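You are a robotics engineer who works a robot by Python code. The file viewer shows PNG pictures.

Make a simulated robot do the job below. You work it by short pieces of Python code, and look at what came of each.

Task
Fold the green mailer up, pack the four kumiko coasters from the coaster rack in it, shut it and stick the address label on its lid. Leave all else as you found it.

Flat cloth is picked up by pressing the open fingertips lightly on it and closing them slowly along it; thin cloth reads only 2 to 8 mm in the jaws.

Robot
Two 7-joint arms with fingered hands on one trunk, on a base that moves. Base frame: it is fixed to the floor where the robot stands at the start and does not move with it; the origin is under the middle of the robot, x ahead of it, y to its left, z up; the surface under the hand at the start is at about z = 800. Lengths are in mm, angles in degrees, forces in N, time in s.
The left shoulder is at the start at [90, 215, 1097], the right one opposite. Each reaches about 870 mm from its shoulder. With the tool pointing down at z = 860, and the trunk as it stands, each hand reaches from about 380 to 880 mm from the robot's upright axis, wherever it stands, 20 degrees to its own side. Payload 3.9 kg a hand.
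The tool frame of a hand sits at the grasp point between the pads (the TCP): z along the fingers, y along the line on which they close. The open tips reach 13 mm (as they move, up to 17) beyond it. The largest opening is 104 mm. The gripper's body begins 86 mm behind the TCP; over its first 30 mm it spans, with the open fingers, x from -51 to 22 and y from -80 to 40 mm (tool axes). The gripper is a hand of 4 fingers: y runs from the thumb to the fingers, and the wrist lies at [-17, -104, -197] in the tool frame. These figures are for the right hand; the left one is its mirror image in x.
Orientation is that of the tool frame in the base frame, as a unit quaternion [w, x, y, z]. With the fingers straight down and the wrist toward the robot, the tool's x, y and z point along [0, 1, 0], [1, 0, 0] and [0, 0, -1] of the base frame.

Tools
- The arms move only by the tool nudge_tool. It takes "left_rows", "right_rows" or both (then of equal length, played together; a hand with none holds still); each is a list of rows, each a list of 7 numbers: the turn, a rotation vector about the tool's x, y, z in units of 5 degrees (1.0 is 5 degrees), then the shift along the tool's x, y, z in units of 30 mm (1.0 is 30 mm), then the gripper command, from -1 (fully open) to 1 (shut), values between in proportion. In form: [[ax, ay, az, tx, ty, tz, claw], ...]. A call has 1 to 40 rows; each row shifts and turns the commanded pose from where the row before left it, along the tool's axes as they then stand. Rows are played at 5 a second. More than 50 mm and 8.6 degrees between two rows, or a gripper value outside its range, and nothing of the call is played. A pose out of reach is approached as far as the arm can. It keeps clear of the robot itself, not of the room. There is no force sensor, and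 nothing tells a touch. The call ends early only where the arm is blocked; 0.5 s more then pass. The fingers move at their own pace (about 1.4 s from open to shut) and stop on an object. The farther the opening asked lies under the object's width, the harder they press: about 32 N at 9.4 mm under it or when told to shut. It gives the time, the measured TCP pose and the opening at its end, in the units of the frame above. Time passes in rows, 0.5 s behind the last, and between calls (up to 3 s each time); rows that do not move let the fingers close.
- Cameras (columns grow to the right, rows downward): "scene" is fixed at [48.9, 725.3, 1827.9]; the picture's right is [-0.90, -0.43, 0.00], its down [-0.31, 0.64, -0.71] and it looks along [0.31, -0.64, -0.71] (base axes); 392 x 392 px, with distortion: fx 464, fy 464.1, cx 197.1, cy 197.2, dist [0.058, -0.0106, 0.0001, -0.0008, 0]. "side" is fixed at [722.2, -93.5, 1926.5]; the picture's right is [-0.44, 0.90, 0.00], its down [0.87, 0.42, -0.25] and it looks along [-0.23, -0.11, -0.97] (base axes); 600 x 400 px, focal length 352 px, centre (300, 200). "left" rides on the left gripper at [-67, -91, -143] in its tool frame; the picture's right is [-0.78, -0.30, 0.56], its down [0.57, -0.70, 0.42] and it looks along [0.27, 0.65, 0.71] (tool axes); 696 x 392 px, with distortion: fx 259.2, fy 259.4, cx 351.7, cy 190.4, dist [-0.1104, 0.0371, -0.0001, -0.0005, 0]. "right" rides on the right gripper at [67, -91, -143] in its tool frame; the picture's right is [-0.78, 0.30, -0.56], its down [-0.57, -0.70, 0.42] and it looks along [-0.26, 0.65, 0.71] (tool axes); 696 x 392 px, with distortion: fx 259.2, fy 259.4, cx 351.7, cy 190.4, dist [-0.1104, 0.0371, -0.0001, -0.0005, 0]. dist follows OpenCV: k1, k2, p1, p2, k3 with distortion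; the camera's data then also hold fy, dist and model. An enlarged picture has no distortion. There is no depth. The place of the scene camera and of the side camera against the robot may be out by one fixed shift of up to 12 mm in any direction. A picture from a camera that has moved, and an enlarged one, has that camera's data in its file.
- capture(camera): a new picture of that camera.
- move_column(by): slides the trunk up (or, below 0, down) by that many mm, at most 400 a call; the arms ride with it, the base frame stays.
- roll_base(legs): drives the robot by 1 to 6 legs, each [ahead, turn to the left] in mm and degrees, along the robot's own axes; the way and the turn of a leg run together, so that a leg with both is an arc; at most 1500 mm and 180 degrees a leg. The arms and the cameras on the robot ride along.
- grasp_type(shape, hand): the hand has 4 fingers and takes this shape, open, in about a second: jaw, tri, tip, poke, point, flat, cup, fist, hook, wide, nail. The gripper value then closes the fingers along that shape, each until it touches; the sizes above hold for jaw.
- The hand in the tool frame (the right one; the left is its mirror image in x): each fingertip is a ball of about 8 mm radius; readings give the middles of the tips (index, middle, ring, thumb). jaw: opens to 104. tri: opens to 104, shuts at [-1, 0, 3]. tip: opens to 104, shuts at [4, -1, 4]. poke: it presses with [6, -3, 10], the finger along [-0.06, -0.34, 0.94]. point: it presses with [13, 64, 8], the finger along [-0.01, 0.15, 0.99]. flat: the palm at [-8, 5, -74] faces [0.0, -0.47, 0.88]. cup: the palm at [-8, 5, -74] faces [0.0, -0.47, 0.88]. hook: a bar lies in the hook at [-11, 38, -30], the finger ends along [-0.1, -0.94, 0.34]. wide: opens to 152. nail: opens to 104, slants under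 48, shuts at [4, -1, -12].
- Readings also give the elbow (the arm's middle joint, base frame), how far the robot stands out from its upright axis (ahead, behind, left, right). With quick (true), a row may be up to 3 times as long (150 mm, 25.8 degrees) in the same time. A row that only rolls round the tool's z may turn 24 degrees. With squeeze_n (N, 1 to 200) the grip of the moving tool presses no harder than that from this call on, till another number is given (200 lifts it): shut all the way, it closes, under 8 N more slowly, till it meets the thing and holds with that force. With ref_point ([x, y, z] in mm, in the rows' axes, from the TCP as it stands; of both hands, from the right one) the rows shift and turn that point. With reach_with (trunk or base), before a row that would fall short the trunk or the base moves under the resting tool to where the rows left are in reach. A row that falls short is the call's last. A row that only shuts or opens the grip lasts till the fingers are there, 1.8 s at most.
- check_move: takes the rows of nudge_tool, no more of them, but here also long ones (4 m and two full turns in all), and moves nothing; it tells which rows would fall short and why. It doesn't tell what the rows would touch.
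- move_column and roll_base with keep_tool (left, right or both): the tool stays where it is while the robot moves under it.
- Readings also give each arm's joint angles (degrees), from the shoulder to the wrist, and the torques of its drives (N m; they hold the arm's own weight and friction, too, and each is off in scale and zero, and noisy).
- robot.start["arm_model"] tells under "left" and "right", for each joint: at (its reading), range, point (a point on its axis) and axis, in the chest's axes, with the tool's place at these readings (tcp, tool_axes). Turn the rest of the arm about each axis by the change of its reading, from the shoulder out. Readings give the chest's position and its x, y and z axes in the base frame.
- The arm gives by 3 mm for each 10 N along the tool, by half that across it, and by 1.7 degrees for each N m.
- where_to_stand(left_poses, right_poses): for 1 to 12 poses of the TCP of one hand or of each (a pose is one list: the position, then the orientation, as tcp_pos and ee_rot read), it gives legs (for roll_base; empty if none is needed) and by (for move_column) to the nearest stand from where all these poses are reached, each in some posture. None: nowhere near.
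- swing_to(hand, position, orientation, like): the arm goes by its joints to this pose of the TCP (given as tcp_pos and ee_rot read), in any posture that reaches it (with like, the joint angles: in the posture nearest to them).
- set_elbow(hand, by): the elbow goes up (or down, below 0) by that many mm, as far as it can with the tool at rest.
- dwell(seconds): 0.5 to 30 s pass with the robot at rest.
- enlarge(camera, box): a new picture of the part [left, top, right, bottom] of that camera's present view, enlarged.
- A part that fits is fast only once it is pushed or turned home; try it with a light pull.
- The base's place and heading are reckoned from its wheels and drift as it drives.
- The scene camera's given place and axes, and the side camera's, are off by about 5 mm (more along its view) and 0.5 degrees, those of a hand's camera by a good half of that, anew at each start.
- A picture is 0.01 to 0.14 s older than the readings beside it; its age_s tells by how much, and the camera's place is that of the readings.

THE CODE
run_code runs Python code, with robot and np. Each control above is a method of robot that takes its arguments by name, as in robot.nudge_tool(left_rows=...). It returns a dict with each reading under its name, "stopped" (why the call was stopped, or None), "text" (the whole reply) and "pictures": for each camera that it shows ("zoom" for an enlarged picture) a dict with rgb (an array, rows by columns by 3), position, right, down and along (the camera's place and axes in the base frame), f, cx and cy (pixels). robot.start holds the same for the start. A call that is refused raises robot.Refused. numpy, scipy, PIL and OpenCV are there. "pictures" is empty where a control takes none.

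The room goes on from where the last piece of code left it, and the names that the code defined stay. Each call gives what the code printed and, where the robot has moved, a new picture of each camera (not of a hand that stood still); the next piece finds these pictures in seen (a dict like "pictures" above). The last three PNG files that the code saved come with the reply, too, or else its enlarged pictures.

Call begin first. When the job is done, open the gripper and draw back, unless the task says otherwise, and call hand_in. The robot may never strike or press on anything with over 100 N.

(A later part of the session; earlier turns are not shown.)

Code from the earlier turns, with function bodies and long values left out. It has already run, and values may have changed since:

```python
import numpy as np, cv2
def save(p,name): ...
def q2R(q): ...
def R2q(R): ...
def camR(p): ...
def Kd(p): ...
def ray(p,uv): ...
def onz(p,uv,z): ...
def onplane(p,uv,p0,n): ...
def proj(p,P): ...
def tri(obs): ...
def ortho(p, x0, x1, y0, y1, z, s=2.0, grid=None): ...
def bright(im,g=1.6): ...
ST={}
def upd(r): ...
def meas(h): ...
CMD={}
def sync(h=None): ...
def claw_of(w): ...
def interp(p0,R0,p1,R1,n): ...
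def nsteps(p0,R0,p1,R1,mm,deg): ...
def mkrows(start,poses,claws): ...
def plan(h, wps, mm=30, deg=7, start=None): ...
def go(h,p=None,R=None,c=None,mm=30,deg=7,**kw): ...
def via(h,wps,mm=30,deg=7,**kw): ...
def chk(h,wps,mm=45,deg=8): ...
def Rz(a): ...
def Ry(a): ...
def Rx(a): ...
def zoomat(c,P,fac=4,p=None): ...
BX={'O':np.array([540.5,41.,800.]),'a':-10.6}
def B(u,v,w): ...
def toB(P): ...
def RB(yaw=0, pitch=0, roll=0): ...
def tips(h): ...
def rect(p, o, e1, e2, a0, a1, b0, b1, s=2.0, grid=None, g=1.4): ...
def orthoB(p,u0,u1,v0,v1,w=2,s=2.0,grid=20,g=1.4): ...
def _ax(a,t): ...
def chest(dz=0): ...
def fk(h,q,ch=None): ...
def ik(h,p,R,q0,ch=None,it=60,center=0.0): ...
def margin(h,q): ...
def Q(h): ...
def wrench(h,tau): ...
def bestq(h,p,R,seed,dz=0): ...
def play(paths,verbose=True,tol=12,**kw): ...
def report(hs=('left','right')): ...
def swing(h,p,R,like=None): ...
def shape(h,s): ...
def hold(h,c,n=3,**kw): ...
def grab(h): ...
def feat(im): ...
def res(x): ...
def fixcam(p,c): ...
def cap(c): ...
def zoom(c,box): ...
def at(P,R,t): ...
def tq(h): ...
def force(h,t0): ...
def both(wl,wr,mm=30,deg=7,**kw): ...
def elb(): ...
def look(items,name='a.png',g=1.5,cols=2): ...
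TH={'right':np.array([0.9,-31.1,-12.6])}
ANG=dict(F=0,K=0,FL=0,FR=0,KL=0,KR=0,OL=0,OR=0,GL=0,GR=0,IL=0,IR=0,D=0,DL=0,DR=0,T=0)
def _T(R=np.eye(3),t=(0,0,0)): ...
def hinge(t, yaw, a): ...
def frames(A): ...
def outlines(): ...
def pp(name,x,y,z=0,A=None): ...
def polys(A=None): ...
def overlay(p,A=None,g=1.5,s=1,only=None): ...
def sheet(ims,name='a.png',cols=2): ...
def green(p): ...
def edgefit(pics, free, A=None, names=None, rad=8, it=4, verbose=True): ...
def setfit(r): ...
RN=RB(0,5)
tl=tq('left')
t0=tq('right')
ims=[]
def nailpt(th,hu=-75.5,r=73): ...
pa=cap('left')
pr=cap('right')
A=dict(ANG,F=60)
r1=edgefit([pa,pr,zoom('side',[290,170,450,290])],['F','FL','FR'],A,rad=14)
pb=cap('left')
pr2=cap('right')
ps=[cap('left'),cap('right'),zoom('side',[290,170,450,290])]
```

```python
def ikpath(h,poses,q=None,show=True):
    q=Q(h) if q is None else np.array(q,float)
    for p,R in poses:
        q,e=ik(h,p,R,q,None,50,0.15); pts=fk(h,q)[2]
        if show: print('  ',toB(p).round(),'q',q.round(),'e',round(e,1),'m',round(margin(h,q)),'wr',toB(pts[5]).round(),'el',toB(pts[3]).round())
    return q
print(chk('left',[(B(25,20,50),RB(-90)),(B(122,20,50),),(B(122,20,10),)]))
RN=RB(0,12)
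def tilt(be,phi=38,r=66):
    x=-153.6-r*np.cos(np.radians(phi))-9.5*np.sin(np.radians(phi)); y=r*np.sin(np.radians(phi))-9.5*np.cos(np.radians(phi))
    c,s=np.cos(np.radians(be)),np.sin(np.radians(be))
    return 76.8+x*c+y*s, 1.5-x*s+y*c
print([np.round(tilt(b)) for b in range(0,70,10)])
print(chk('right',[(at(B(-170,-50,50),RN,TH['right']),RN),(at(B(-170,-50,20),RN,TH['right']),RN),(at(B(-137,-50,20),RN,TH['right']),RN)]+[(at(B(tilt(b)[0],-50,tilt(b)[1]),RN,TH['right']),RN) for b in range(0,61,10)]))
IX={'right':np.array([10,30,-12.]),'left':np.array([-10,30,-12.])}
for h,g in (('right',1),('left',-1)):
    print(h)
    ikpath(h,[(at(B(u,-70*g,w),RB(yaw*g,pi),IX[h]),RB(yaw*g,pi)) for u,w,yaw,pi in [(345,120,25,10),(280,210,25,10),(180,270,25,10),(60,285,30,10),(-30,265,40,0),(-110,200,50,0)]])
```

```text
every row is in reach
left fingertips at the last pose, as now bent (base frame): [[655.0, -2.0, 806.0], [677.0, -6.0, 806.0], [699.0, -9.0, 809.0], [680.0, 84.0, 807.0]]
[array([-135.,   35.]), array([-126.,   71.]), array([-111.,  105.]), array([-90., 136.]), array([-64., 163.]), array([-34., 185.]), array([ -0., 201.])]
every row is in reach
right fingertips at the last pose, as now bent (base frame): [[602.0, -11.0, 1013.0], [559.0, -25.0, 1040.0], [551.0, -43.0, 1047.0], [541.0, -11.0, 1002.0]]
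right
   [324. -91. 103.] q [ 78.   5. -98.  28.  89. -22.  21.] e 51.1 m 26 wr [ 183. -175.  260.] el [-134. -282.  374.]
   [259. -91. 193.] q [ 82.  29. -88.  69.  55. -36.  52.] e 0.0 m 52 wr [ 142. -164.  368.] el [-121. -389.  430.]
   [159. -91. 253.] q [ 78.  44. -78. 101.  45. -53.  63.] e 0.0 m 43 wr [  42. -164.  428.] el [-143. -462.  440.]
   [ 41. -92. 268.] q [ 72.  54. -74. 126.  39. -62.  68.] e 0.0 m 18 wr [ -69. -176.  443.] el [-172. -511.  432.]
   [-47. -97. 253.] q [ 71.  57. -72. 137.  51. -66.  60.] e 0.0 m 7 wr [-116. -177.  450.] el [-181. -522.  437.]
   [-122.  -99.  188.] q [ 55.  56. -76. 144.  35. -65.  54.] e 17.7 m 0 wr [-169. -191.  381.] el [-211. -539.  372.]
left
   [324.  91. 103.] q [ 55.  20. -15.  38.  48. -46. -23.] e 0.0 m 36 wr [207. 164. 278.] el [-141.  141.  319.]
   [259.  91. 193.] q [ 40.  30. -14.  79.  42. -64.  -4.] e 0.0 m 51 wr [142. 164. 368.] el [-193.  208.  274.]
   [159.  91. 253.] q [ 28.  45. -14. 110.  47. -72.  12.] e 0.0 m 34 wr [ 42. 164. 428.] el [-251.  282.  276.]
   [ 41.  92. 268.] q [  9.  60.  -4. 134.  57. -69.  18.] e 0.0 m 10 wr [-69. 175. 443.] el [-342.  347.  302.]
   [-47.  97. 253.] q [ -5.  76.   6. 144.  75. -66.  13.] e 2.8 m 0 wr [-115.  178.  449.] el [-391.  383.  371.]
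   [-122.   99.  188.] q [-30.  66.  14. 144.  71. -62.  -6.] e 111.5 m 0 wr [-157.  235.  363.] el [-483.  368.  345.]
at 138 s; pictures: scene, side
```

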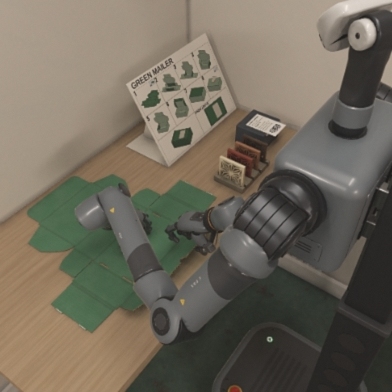

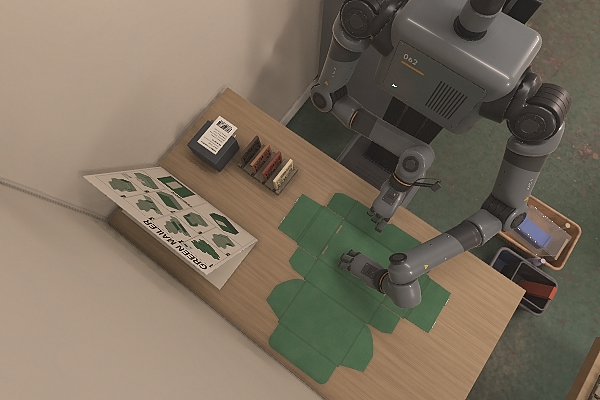

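```python
HELP8=r'''
def capsules(h,q=None,pose=None):
    t,T,pts,axs=fk(h,Q(h) if q is None else q);m=np.array([1 if h=='right' else -1,1,1.])
    a=pts[4];d=axs[4];fe=a+d*((pts[5]-a)@d)
    H=lambda *p:t+T@(np.array(p,float)*m)
    C={'upper':(pts[1],pts[3],58),'fore0':(pts[3],a,52),'fore':(a,fe,42),'wr':(fe,pts[5],42),'fl':(pts[5],H(-17,-71,-153),42),
       'b1':(H(2,-60,-135),H(8,20,-82),20),'b2':(H(-30,-60,-135),H(-33,20,-82),20),'th':(H(0,-45,-100),H(0,-52,-55),20),'cam':(H(67,-91,-143),H(72,-104,-157),22)}
    return {k:(toB(a),toB(b),r) for k,(a,b,r) in C.items()}
def segd(P,a,b):
    d=b-a;t=np.clip((P-a)@d/max(d@d,1e-9),0,1);return np.linalg.norm(P-a-t[:,None]*d,axis=1)
from matplotlib.path import Path as _P
''' 
HELP8=HELP8.replace("from matplotlib.path import Path as _P\n","")+r'''
_SAMP={}
for _k,_o in outlines().items():
    _o=np.array(_o,np.float32);_g=[(x,y) for x in np.arange(_o[:,0].min(),_o[:,0].max(),9) for y in np.arange(_o[:,1].min(),_o[:,1].max(),9) if cv2.pointPolygonTest(_o,(float(x),float(y)),False)>=0]
    _e=np.vstack([np.linspace(_o[i],_o[(i+1)%len(_o)],12) for i in range(len(_o))]);_a=np.vstack([np.array(_g).reshape(-1,2),_e])
    _SAMP[_k]=np.c_[_a,np.zeros(len(_a)),np.ones(len(_a))]
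def cloud(A=None):
    f=frames(A or ANG);return {k:(v@f[k].T)[:,:3] for k,v in _SAMP.items()}
def clear(h,cl=None,q=None,n=3):
    cl=cl or cloud();o=[]
    for k,(a,b,r) in capsules(h,q).items():
        d,nm=min((segd(P,a,b).min()-r,nm) for nm,P in cl.items());o.append((round(float(d)),k,nm))
    return sorted(o)[:n]
def armarm(ql=None,qr=None,n=2):
    o=[]
    for k,(a,b,r) in capsules('left',ql).items():
        P=np.linspace(a,b,12)
        for k2,(a2,b2,r2) in capsules('right',qr).items(): o.append((round(float(segd(P,a2,b2).min()-r-r2)),k,k2))
    return sorted(o)[:n]
def elbow(h,by):
    r=upd(robot.set_elbow(hand=h,by=by));print(r['text'].split('time_s')[0].strip());report([h]);elb()
'''
open('h8.py','w').write(HELP8); exec(HELP8)
via('left',[(B(25,20,50),RB(-90)),(B(122,20,50),),(B(122,20,25),)],mm=20); elb()
elbow('left',150)
def tilted(be):
    cl=cloud(dict(ANG,F=40));o={}
    for k,P in cl.items():
        if k in('K','KL','KR','D','DL','DR','T'): continue
        o[k]=(P-[76.8,0,1.5])@Ry(be).T+[76.8,0,1.5]
    return o
for be in [30,45,60]: print(be,clear('left',tilted(be)))
```

```text
left B [121.3  20.5  23.3] err [-0.7  0.5 -1.7] rot [-0.1  0.1  0. ] w 72.1 q [35, 26, -22, 70, 70, -82, -69]
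  elbows [-209.  191.  245.] [-342. -370.  164.]

  left B [121.8  20.5  23.6] err [-0.2  0.5 -1.4] rot [-0.1  0.1  0. ] w 72.1 q [67, 48, -85, 70, 128, -49, -75]
  elbows [-145.  241.  394.] [-338. -372.  165.]
30 [(71, 'th', 'B'), (90, 'b1', 'B'), (111, 'cam', 'B')]
45 [(66, 'cam', 'FL'), (68, 'th', 'B'), (81, 'b1', 'B')]
60 [(19, 'cam', 'FL'), (53, 'fore', 'F'), (59, 'th', 'B')]
at 142 s; pictures: scene, left, side
```

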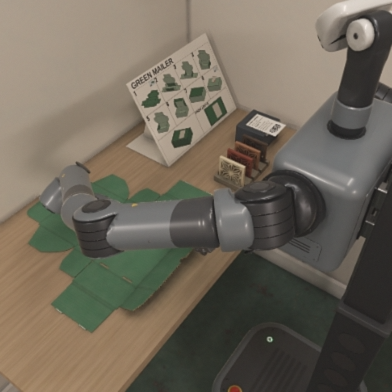

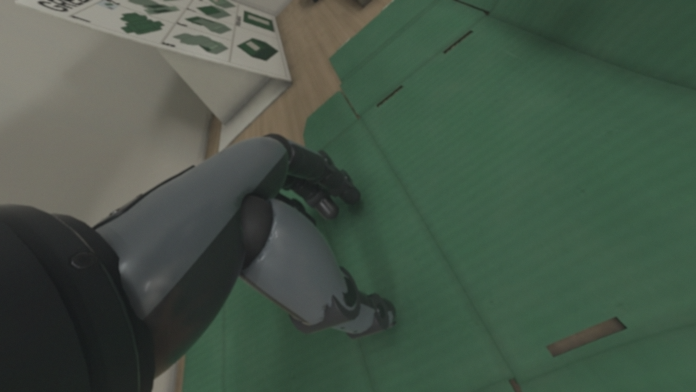

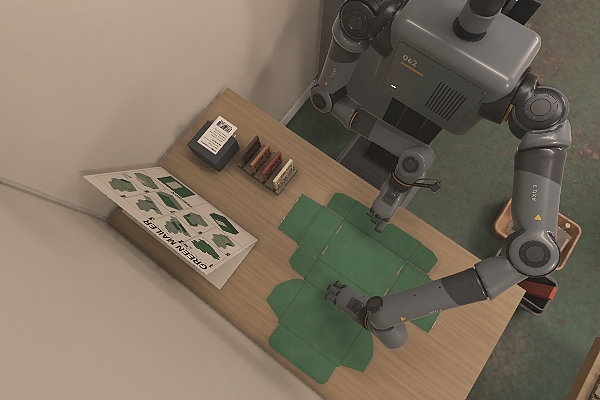

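```python
go('left',B(120,20,18),verbose=False);tl=tq('left')
go('left',B(120,20,8),mm=4); print(force('left',tl)); elb()
RN=RB(0,12); V=-50
q=ikpath('right',[(at(B(tilt(b)[0],V,tilt(b)[1]),RN,TH['right']),RN) for b in (0,30,60)]); print(armarm(None,q))
via('right',[(at(B(-170,V,60),RN,TH['right']),RN),(at(B(-166,V,22),RN,TH['right']),RN),(at(B(-139,V,20),RN,TH['right']),RN)],mm=10); t0=tq('right')
for b in [0,5,10,20,30]:
    u,w=tilt(b); go('right',at(B(u,V,w),RN,TH['right']),mm=7,verbose=False); print(b,force('right',t0),force('left',tl))
```

```text
left B [121.   17.8  14.2] err [ 1.  -2.2  6.2] rot [-0.5 -0.2  0. ] w 71.9 q [66, 47, -84, 68, 127, -49, -76]
[-2.2  0.7 14. ]
  elbows [-145.  237.  386.] [-341. -371.  162.]
   [-102.  -51.   29.] q [  4.  11. -71. 105. -39. -80.  74.] e 0.0 m 34 wr [-245.  -68.  199.] el [-395. -374.  155.]
   [-57. -51. 130.] q [  7.   2. -62. 112. -36. -88.  56.] e 0.0 m 25 wr [-200.  -68.  301.] el [-376. -326.  156.]
   [ 33. -51. 195.] q [ 28.   1. -52. 106. -19. -93.  55.] e 0.0 m 22 wr [-110.  -68.  366.] el [-273. -319.  193.]
[(88, 'fore', 'b1'), (88, 'wr', 'b1')]
  right B [-104.6  -53.    15.5] err [ 1.4 -2.1  1.4] rot [-0.  -0.2 -0. ] w 45.6 q [16, 18, -80, 105, -31, -85, 86]
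0 [-0.4  0.1 -0.3] [-2.8  2.  16.3]
5 [-0.5 -0.1 -0.4] [-2.5  1.7 15.5]
10 [-2.2 -1.6  0. ] [-1.8  1.  15.2]
20 [-1.5  0.  -1.2] [-2.8  2.  16.5]
30 [-5.4 -2.2  0.6] [-2.7  2.4 16.6]
at 153 s; pictures: scene, right, left, side
```

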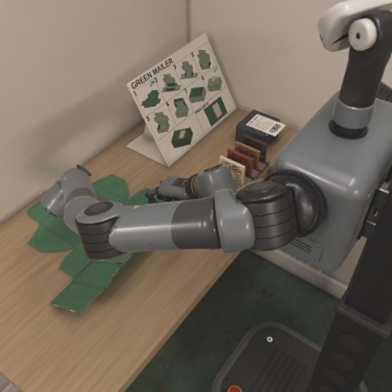

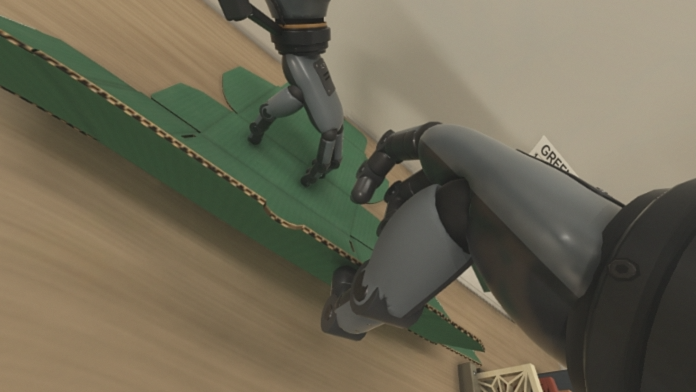

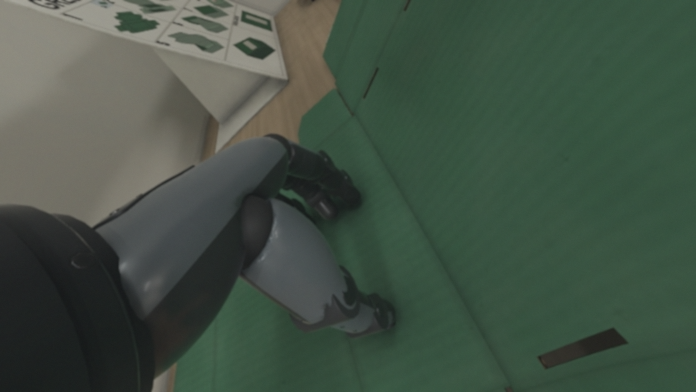

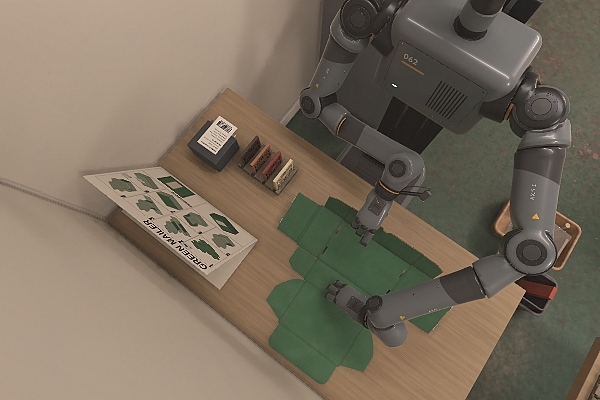

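```python
for b in [38,46,54,62]:
    u,w=tilt(b,40,63); go('right',at(B(u,V,w),RN,TH['right']),mm=7,verbose=False); print(b,force('right',t0),force('left',tl))
report(); elb()
_=look([('side',(40,0,100),3.5),('scene',(40,0,100),2.5)])
```

```text
38 [-6.4 -0.8  1.2] [-1.6  1.4 15. ]
46 [-6.9 -2.1  1.6] [-1.4  0.7 15.2]
54 [-7.7 -0.6  1.6] [-1.4  0.4 15.2]
62 [-9.1 -1.7  1.2] [-0.6  0.4 13.6]
  left B [120.3  18.7  14.8] err [ 0.3 -1.3  6.8] rot [-0.6 -0.3  0.1] w 73.5 q [66, 47, -84, 68, 127, -49, -76]
  right B [ 41.4 -52.7 195.6] err [-0.1 -1.8  0.7] rot [-0.  -0.1 -0.1] w 45.5 q [39, 12, -59, 108, -6, -95, 68]
  elbows [-142.  238.  387.] [-222. -362.  225.]
at 158 s; pictures: scene, right, side, a.png
```

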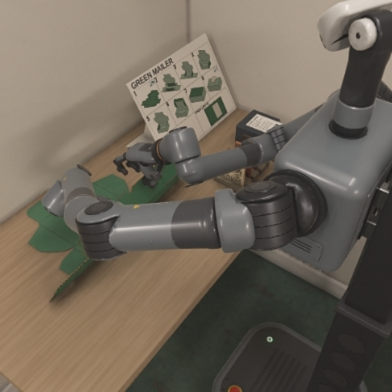

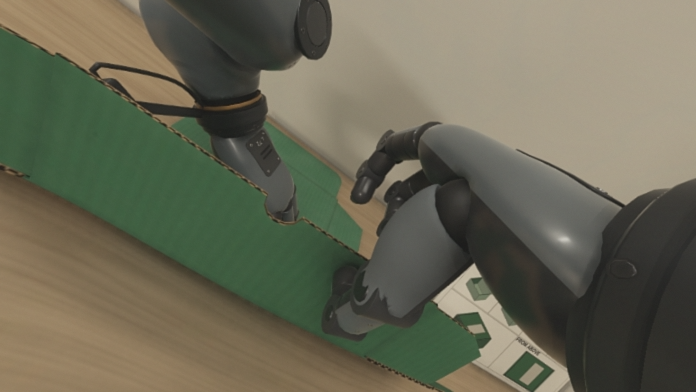

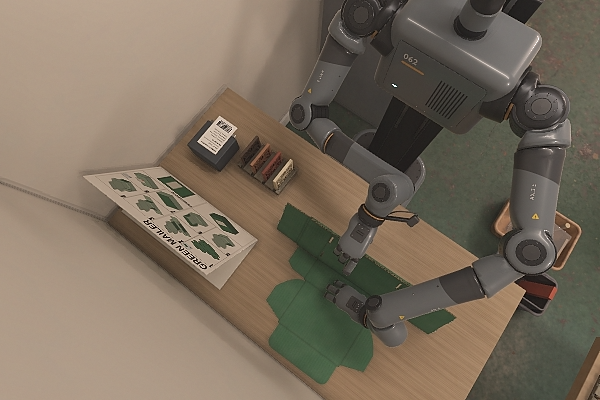

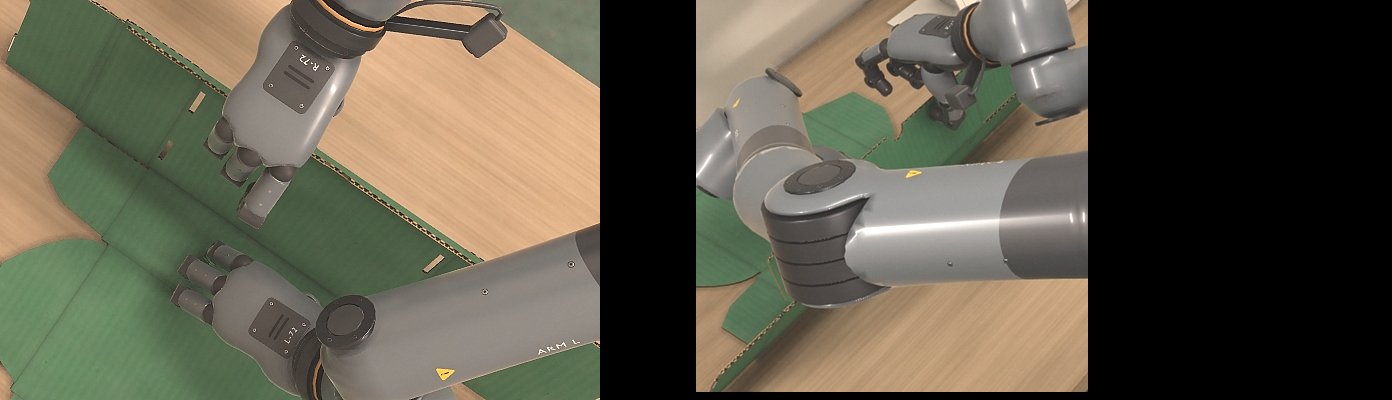

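```python
via('right',[(at(B(tilt(b,38,63)[0],V,tilt(b,38,63)[1]),RN,TH['right']),) for b in [54,46,38,30,22]]+[(at(B(-135,V,112),RN,TH['right']),),(at(B(-140,V,170),RN,TH['right']),)],mm=10)
ps=look([('side',(0,0,50),3),('scene',(40,0,50),2.5),('right',(0,0,0),1),('left',(0,0,0),1)])
```

```text
right B [-108.1  -50.6  163.9] err [-1.1  0.3 -0.2] rot [-0.  -0.1 -0.1] w 46.0 q [26, 14, -76, 124, -22, -107, 76]
at 165 s; pictures: scene, right, side, a.png
```

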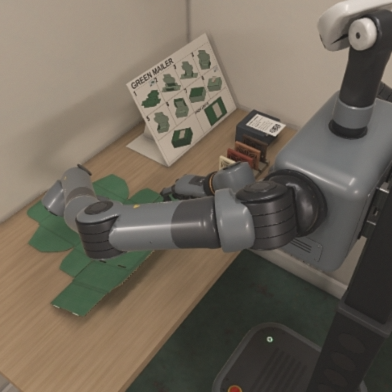

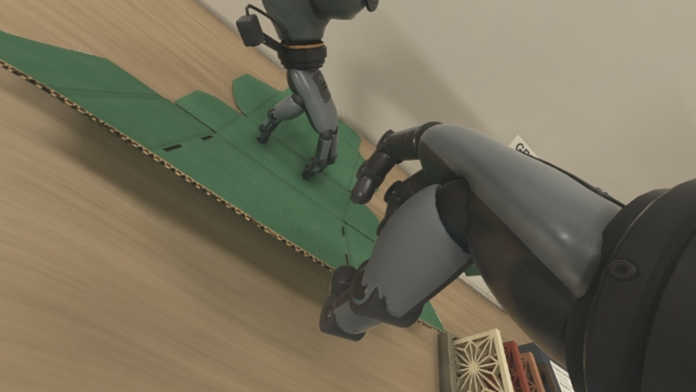

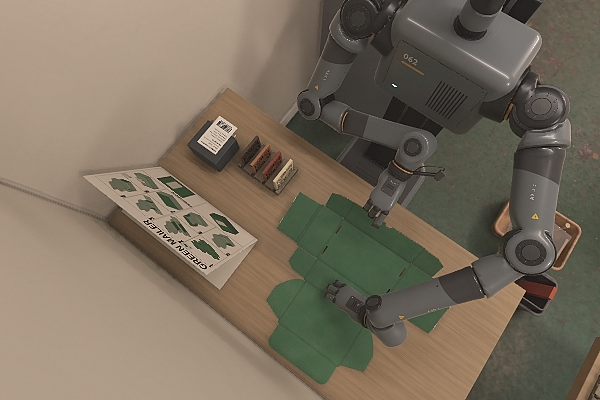

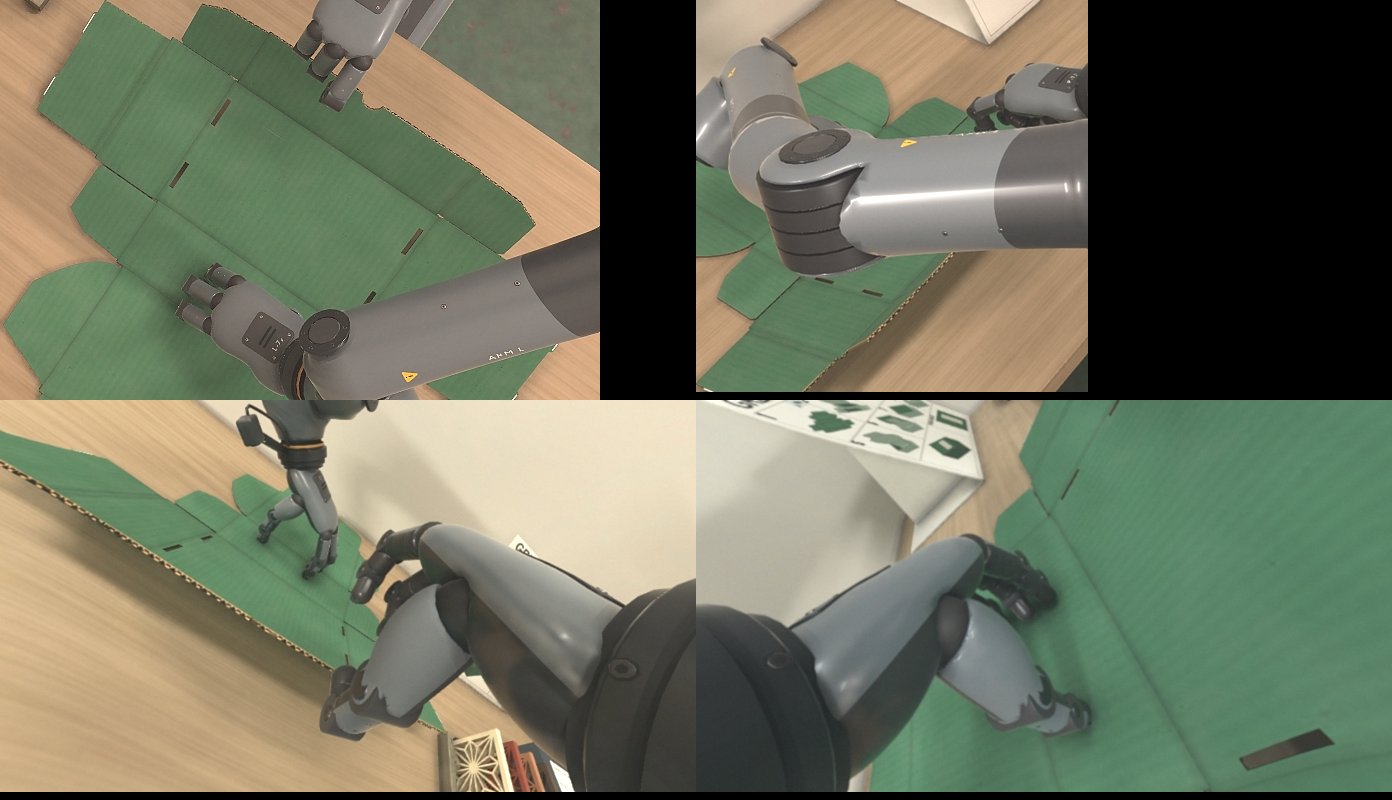

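```python
via('left',[(B(122,20,60),),(B(122,60,200),RB(-70)),(B(60,200,260),RB(-50))],mm=20)
shape('right','point'); hold('right',-1,2,verbose=False); print(ST['right_fingertips'])
PT={'right':np.array([12.8,64.5,-1.]),'left':np.array([-12.8,64.5,-1.])}
RH=RB(30,10)
go('right',at(B(-15,-75,130),RH,PT['right']),RH); elb()
ps=look([('side',(60,0,50),3),('scene',(40,0,50),2.5),('right',(0,0,0),1),('left',(0,0,0),1)])
```

```text
left B [ 59.1 200.8 260.6] err [-0.9  0.8  0.6] rot [-0.3  0.  -0.1] w 73.7 q [87, 102, -92, 113, 123, -45, -32]
[[13.2, 64.1, 0.3], [-11.4, -7.0, -55.6], [-29.5, -9.8, -60.7], [18.4, 29.8, -25.8]]
  right B [ -65.3 -117.3  117.3] err [-1.8  0.4 -0.5] rot [ 0.1 -0.   0.2] w 0.0 q [24, 45, -67, 133, 1, -66, 56]
  elbows [-327.  369.  543.] [-298. -523.  246.]
at 173 s; pictures: scene, right, left, side, a.png
```

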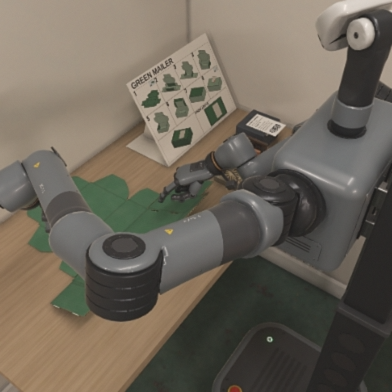

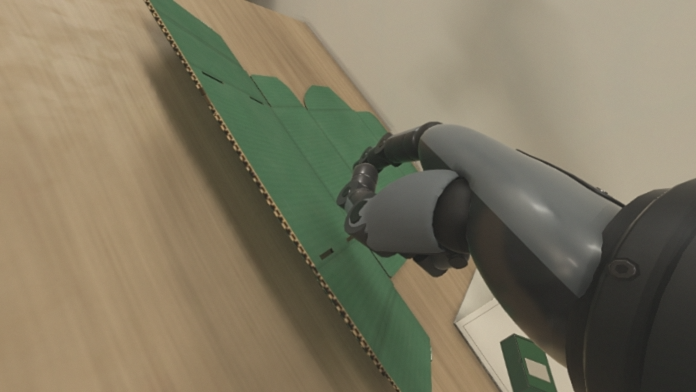

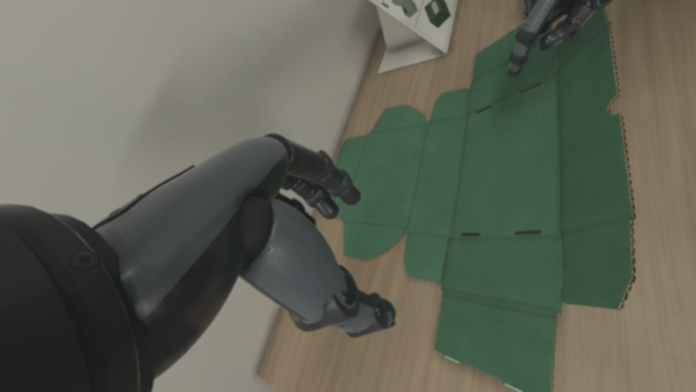

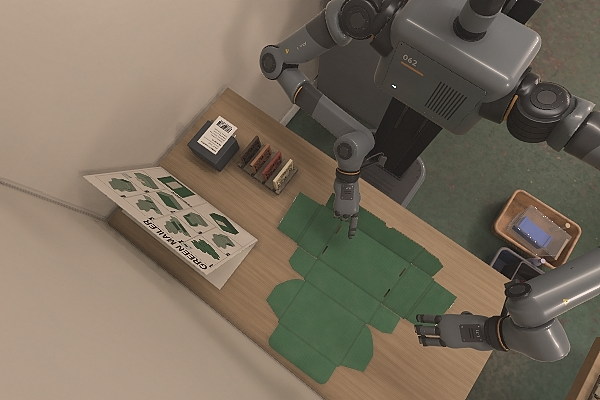

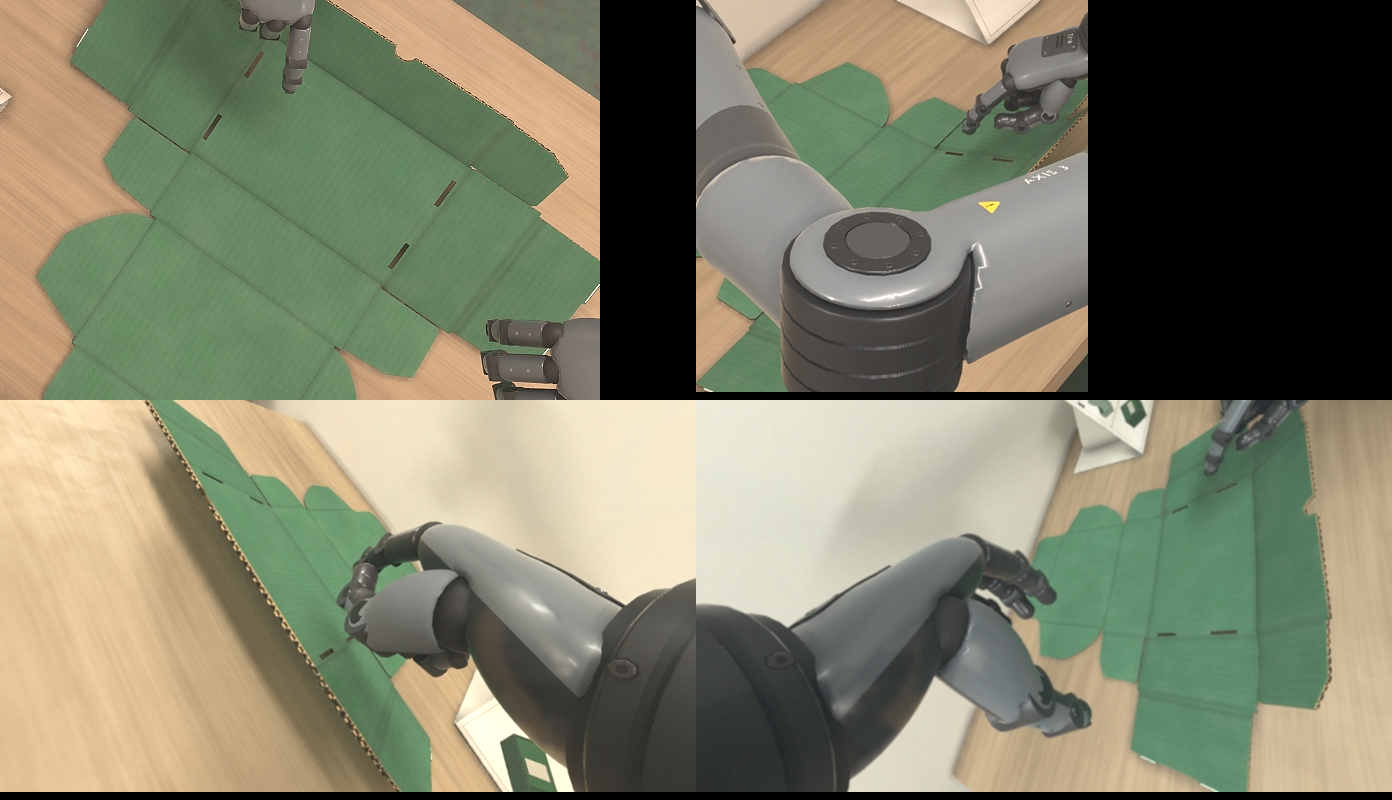

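```python
via('right',[(at(B(-6,-75,70),RH,PT['right']),),(at(B(-10,-75,40),RH,PT['right']),),(at(B(-15,-75,18),RH,PT['right']),)],mm=8); tr=tq('right')
go('right',at(B(-15,-75,6),RH,PT['right']),mm=4); print(force('right',tr),ST['right_fingertips'][0],toB(tips('right')[0]))
elbow('left',-250)
ps=[cap('left'),cap('right'),zoom('side',[250,180,470,390])]
A=dict(ANG,K=22,D=-4)
r=edgefit(ps,['u','v','a','F'],A,names=['B','F','FL','FR','OL','OR','IL','IR'],rad=14);setfit(r)
r=edgefit(ps,['K','D','T','DL','DR','KL','KR'],None,names=['K','KL','KR','D','DL','DR','T'],rad=16,it=5);setfit(r)
print({k:round(float(v),1) for k,v in ANG.items()},BX)
sheet([overlay(p) for p in ps])
```

```text
right B [ -62.8 -117.6    5.9] err [0.6 0.1 0.1] rot [-0.   0.1  0. ] w 0.0 q [17, 40, -71, 115, -11, -51, 60]
  right B [ -63.  -117.1   -3.9] err [0.4 0.7 2.3] rot [ 0.3 -0.4  0.1] w 0.0 q [16, 40, -72, 113, -13, -49, 62]
[0.9 1.  3.1] [13.3, 63.7, -1.0] [-15.6 -74.3   8.7]

  left B [ 59.1 201.1 261.2] err [-0.9  1.1  1.2] rot [-0.4  0.   0. ] w 73.7 q [16, 54, 8, 112, 79, -89, -22]
  elbows [-302.  331.  295.] [-336. -505.  218.]
fit {'u': 0.1, 'v': -1.3, 'a': 0.1, 'F': 1.6} n [85, 39, 139] med 0.27
fit {'K': 3.3, 'D': 2.8, 'T': 0.1, 'DL': 1.3, 'DR': -0.7, 'KL': -1.1, 'KR': -0.7} n [58, 13, 149] med 0.31
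{'F': 31.3, 'K': 25.3, 'FL': -0.3, 'FR': -0.2, 'KL': -1.1, 'KR': -0.7, 'OL': 0.0, 'OR': 0.0, 'GL': 0.0, 'GR': 0.0, 'IL': 0.0, 'IR': 0.0, 'D': -1.2, 'DL': 1.3, 'DR': -0.7, 'T': 0.1} {'O': array([549.5,  37.9, 800. ]), 'a': np.float64(-9.080475769752168)}
at 181 s; pictures: scene, right, side, a.png
```

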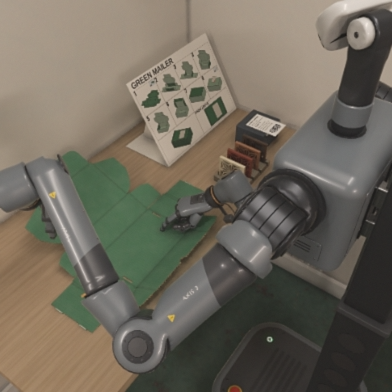

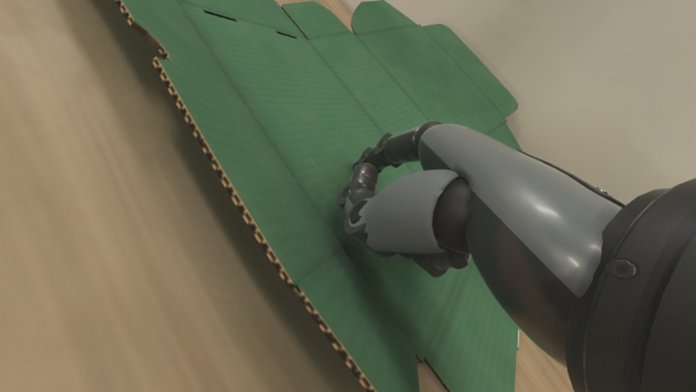

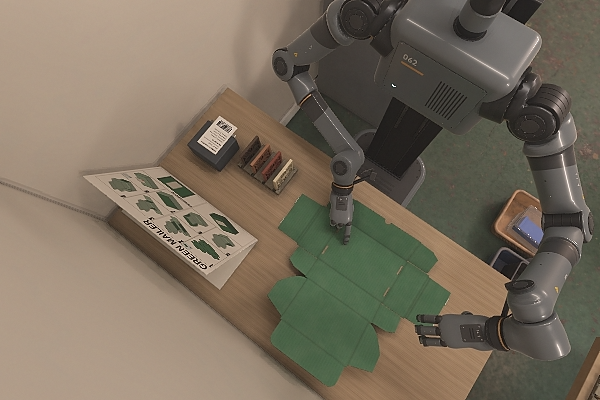

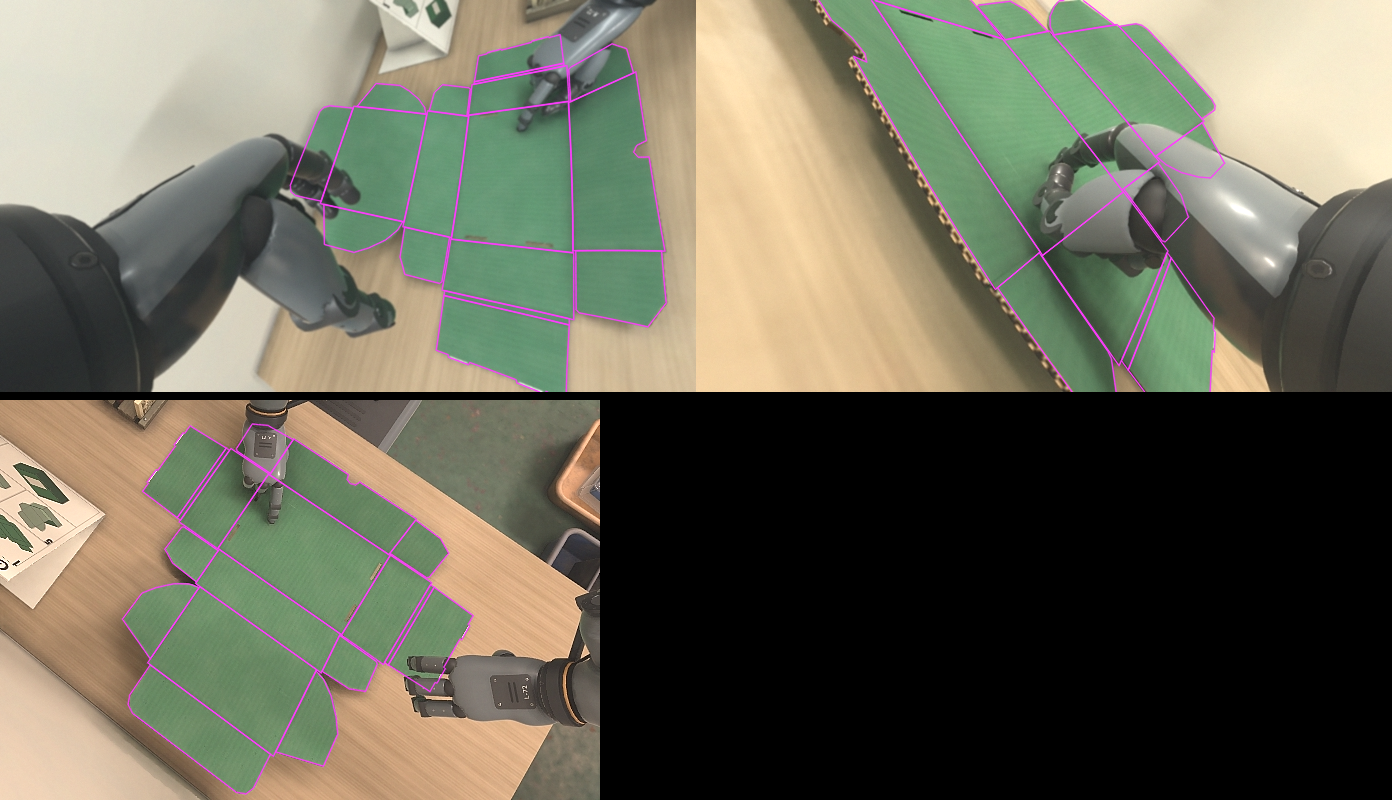

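```python
p0=CMD['right'][0].copy(); d=Rz(BX['a'])@np.array([-42,0,0.])
go('right',p0+[0,0,-1.5],verbose=False); print(force('right',tr))
go('right',CMD['right'][0]+d,mm=5); print(force('right',tr),toB(tips('right')[0]))
BX['O']=BX['O']+d*0.95
def pics3(box=[250,170,470,380]): return [cap('left'),cap('right'),zoom('side',box)]
ps=pics3()
setfit(edgefit(ps,['u','v','a'],None,rad=20,it=6)); print(BX,toB(tips('right')[0]))
sheet([overlay(p) for p in ps])
```

```text
[1.9 1.3 6. ]
  right B [-103.5 -117.2   -3.8] err [ 2.3 -0.8  3.9] rot [ 0.6 -0.9 -0.1] w 0.0 q [11, 41, -72, 117, -20, -50, 63]
[8.7 4.3 4.1] [-56.4 -74.8   8.3]
fit {'u': 28.8, 'v': -1.8, 'a': -1.8} n [121, 78, 287] med 0.64
{'O': array([538.2,  37.8, 800. ]), 'a': np.float64(-10.841675046751241)} [-43.  -74.3   8.3]
at 183 s; pictures: scene, right, side, a.png
```

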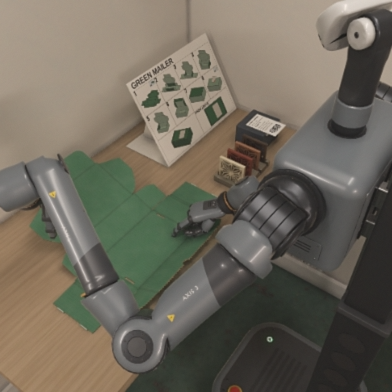

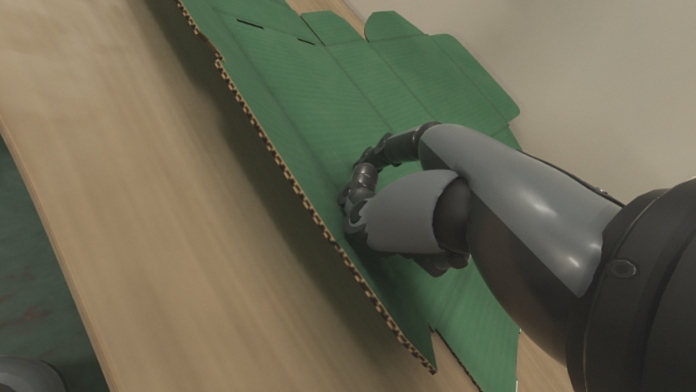

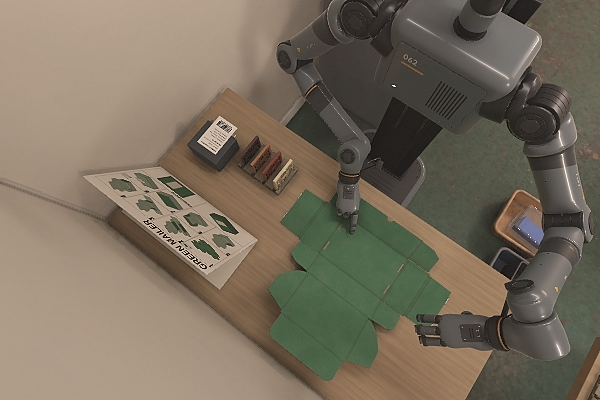

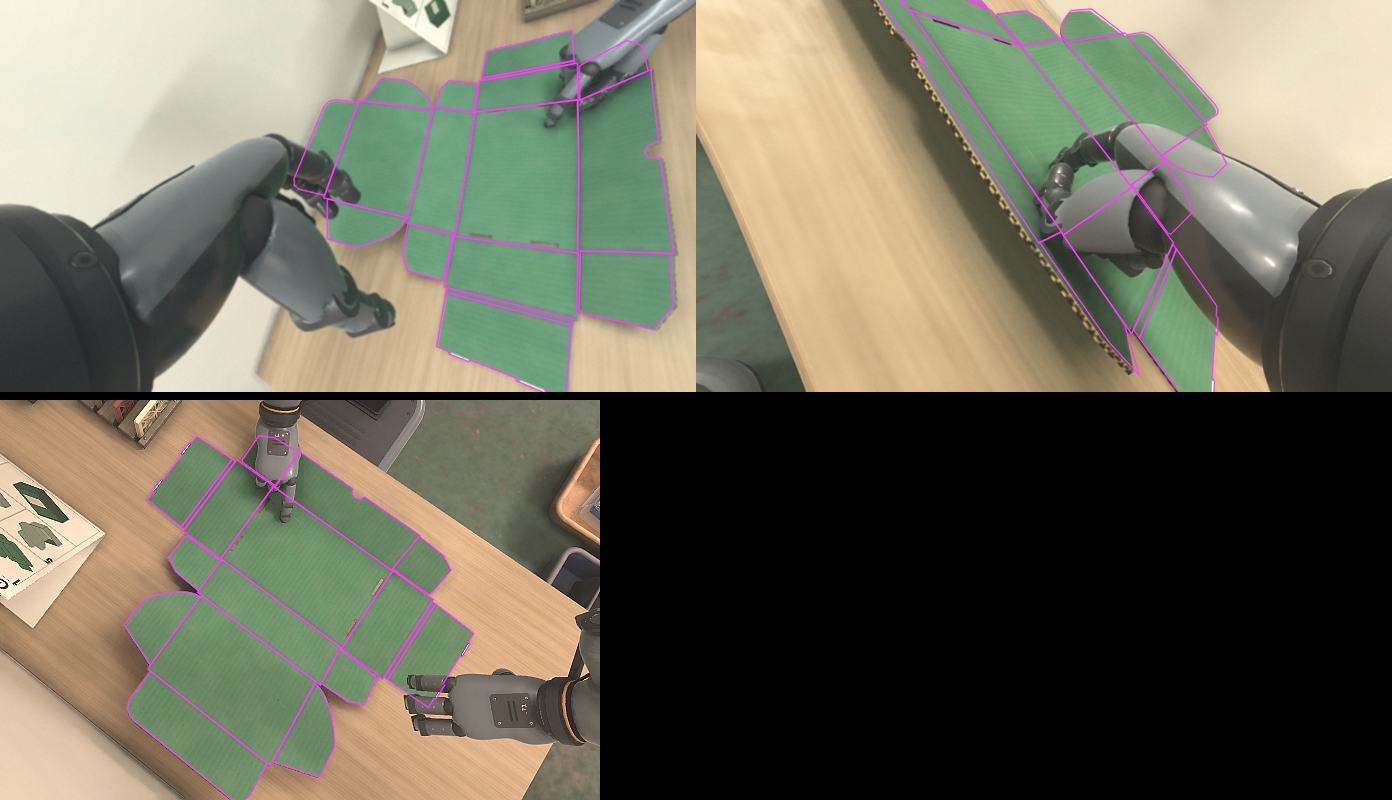

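```python
RH=RB(32,10)
via('right',[(CMD['right'][0]+[0,0,15],),(at(B(-15,-72,20),RH,PT['right']),RH)],mm=10,verbose=False); tr=tq('right')
go('right',at(B(-15,-72,1),RH,PT['right']),mm=4); print(force('right',tr),toB(tips('right')[0]))
shape('left','nail'); hold('left',0.12,4,verbose=False); print(ST['left_fingertips'])
def lidpose(K,V=75):
    lam=float(np.clip((K-25)/33,0,1)); A=dict(ANG,K=K,D=23*lam,T=6*lam)
    P=pp('T',70-8-14*lam,V,-9.5,A)
    R=RB(np.interp(K,[25,60,122],[-15,-25,-50]),np.interp(K,[25,60,90,122],[3,0,-12,-28]))
    return at(B(*P),R,IX['left']),R,A,P
q=Q('left')
for K in [25,35,47,60,75,90,105,114,122]:
    p,R,A,P=lidpose(K); q=ikpath('left',[(p,R)],q); cl=cloud(A)
    print('      K',K,P.round(),clear('left',cl,q,2),clear('right',cl,None,2),armarm(q,None,1))
```

```text
right B [ -63.1 -116.8   -6.7] err [-1.1 -0.4  4.5] rot [ 0.7 -1.  -0.2] w 0.0 q [14, 40, -71, 114, -16, -48, 62]
[-1.3 -1.2 10.4] [-16.5 -72.5   7.2]
[[-9.6, 29.7, -12.5], [11.4, -3.0, -46.4], [30.1, -6.7, -53.7], [-1.0, -32.2, -13.4]]
   [316.  92. 101.] q [ 54.  25. -31.  47.  44. -50.   3.] e 0.0 m 45 wr [210. 138. 292.] el [-140.  159.  314.]
      K 25 [342.  75. 115.] [(39, 'th', 'T'), (40, 'b1', 'T')] [(-6, 'th', 'FR'), (50, 'b1', 'FR')] [(262, 'fore0', 'b1')]
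   [274.  94. 165.] q [ 47.  35. -30.  72.  46. -62.   9.] e 0.0 m 53 wr [173. 144. 358.] el [-167.  215.  307.]
      K 35 [299.  75. 178.] [(36, 'b1', 'T'), (42, 'b2', 'T')] [(-6, 'th', 'FR'), (50, 'b1', 'FR')] [(296, 'upper', 'cam')]
   [204.  95. 222.] q [ 41.  50. -30.  96.  54. -69.  16.] e 0.0 m 46 wr [110. 150. 416.] el [-205.  279.  324.]
      K 47 [228.  75. 234.] [(31, 'b1', 'T'), (40, 'b2', 'T')] [(-6, 'th', 'FR'), (50, 'b1', 'FR')] [(326, 'cam', 'b1')]
   [121.  97. 252.] q [ 34.  66. -28. 116.  63. -69.  23.] e 0.0 m 28 wr [ 33. 156. 448.] el [-257.  336.  363.]
      K 60 [144.  75. 264.] [(28, 'b1', 'T'), (40, 'b2', 'T')] [(-6, 'th', 'FR'), (50, 'b1', 'FR')] [(309, 'th', 'b1')]
   [ 52. 100. 264.] q [ 32.  79. -26. 127.  76. -69.  22.] e 0.0 m 17 wr [-11. 157. 470.] el [-291.  363.  413.]
      K 75 [ 74.  75. 272.] [(34, 'b1', 'T'), (46, 'th', 'T')] [(-6, 'th', 'FR'), (50, 'b1', 'FR')] [(305, 'th', 'b1')]
   [-16. 102. 257.] q [ 25.  89. -21. 136.  85. -68.  18.] e 0.0 m 8 wr [-54. 152. 471.] el [-327.  375.  449.]
      K 90 [  4.  75. 262.] [(41, 'b1', 'T'), (46, 'th', 'T')] [(-6, 'th', 'FR'), (50, 'b1', 'FR')] [(280, 'b1', 'b1')]
   [-78. 104. 233.] q [ 17.  94. -15. 144.  88. -70.  16.] e 0.5 m 0 wr [-90. 139. 453.] el [-349.  379.  464.]
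      K 105 [-61.  75. 234.] [(49, 'b1', 'T'), (51, 'th', 'T')] [(-6, 'th', 'FR'), (50, 'b1', 'FR')] [(245, 'b1', 'b1')]
   [-111.  105.  211.] q [ 11.  92. -14. 144.  85. -74.  14.] e 45.8 m 0 wr [-94. 146. 433.] el [-356.  381.  452.]
      K 114 [-96.  75. 210.] [(62, 'th', 'T'), (65, 'b1', 'T')] [(-6, 'th', 'FR'), (35, 'b2', 'DR')] [(236, 'b1', 'b1')]
   [-136.  106.  187.] q [  8.  89. -16. 144.  80. -78.  14.] e 76.1 m 0 wr [-97. 146. 405.] el [-360.  381.  432.]
      K 122 [-123.   75.  184.] [(67, 'b1', 'T'), (71, 'th', 'T')] [(-6, 'th', 'FR'), (15, 'b2', 'DR')] [(221, 'b1', 'b1')]
at 189 s; pictures: scene, right, left, side
```

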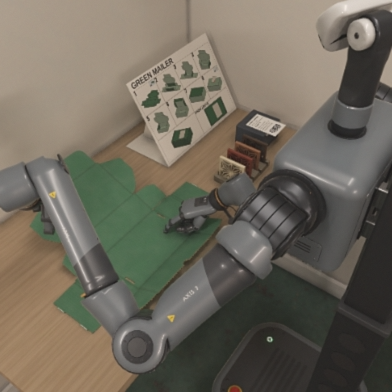

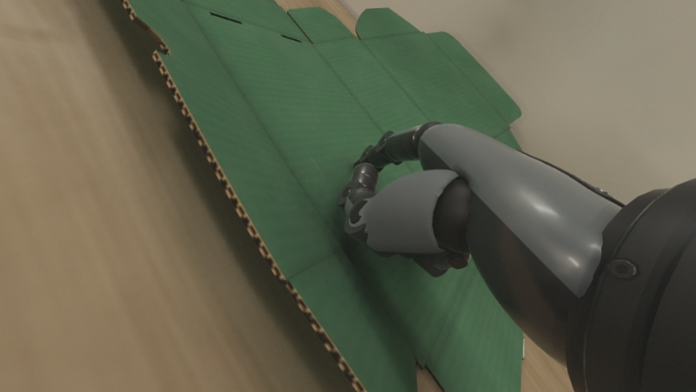

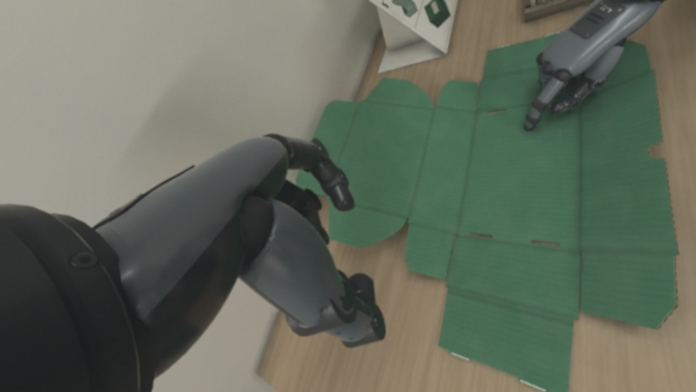

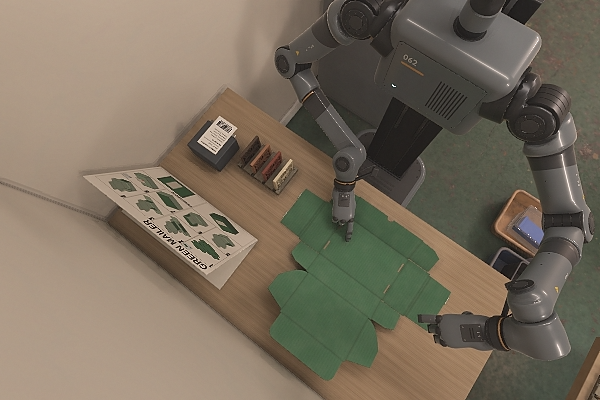

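```python
def lidpose(K,V=75):
    lam=float(np.clip((K-25)/33,0,1)); A=dict(ANG,K=K,D=23*lam,T=6*lam)
    P=pp('T',70-8-14*lam,V,-9.5,A)
    R=RB(np.interp(K,[25,55,80,100,122],[-15,-25,-60,-90,-100]),np.interp(K,[25,60,90,122],[3,0,3,14]))
    return at(B(*P),R,IX['left']),R,A,P
q=Q('left')
for K in [25,47,60,75,90,105,114,122]:
    p,R,A,P=lidpose(K); q=ikpath('left',[(p,R)],q); cl=cloud(A)
    print('      K',K,P.round(),clear('left',cl,q,2),armarm(q,None,1))
R=lidpose(25)[1]
via('left',[(at(B(250,75,220),R,IX['left']),R),(at(B(355,75,160),R,IX['left']),R)],mm=25)
_=look([('side',(340,60,130),5),('left',(345,75,125),2.5)])
```

```text
[316.  92. 101.] q [ 54.  25. -31.  47.  44. -50.   3.] e 0.0 m 45 wr [210. 138. 292.] el [-140.  159.  314.]
      K 25 [342.  75. 115.] [(39, 'th', 'T'), (40, 'b1', 'T')] [(262, 'fore0', 'b1')]
   [205.  96. 222.] q [ 40.  47. -27.  95.  53. -71.  14.] e 0.0 m 44 wr [111. 152. 416.] el [-204.  272.  316.]
      K 47 [228.  75. 234.] [(31, 'b1', 'T'), (40, 'b2', 'T')] [(327, 'cam', 'b1')]
   [124.  99. 252.] q [ 34.  64. -25. 114.  68. -69.  12.] e 0.0 m 30 wr [ 44. 169. 448.] el [-254.  332.  357.]
      K 60 [144.  75. 264.] [(28, 'b1', 'T'), (41, 'b2', 'T')] [(317, 'th', 'b1')]
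   [ 64. 105. 260.] q [ 26.  74. -17. 120.  90. -66. -11.] e 0.0 m 24 wr [ 11. 202. 453.] el [-297.  360.  385.]
      K 75 [ 74.  75. 272.] [(31, 'b1', 'T'), (43, 'th', 'T')] [(312, 'b1', 'b1')]
   [  6. 106. 249.] q [ 18.  76.  -8. 122. 107. -72. -37.] e 0.0 m 22 wr [ -8. 221. 440.] el [-323.  367.  382.]
      K 90 [  4.  75. 262.] [(37, 'b1', 'T'), (47, 'th', 'T')] [(287, 'b1', 'b1')]
   [-50. 103. 218.] q [  7.  73.  -2. 123. 116. -78. -56.] e 0.0 m 21 wr [-28. 233. 398.] el [-352.  368.  360.]
      K 105 [-61.  75. 234.] [(44, 'b1', 'T'), (51, 'th', 'T')] [(262, 'b1', 'b1')]
   [-83. 101. 192.] q [ -1.  71.   1. 126. 117. -78. -63.] e 0.0 m 18 wr [-51. 239. 365.] el [-379.  367.  347.]
      K 114 [-96.  75. 210.] [(48, 'b1', 'T'), (52, 'th', 'T')] [(243, 'b2', 'b1')]
   [-109.   99.  165.] q [ -7.  69.   1. 126. 117. -79. -70.] e 0.0 m 18 wr [-67. 243. 330.] el [-397.  364.  337.]
      K 122 [-123.   75.  184.] [(51, 'b1', 'T'), (51, 'th', 'T')] [(225, 'b2', 'b1')]
  left B [329.4  93.9 145.5] err [ 0.1  1.7 -0.9] rot [0.1 0.1 0.1] w 46.2 q [58, 25, -29, 46, 44, -54, 1]
at 193 s; pictures: scene, right, left, side, a.png
```

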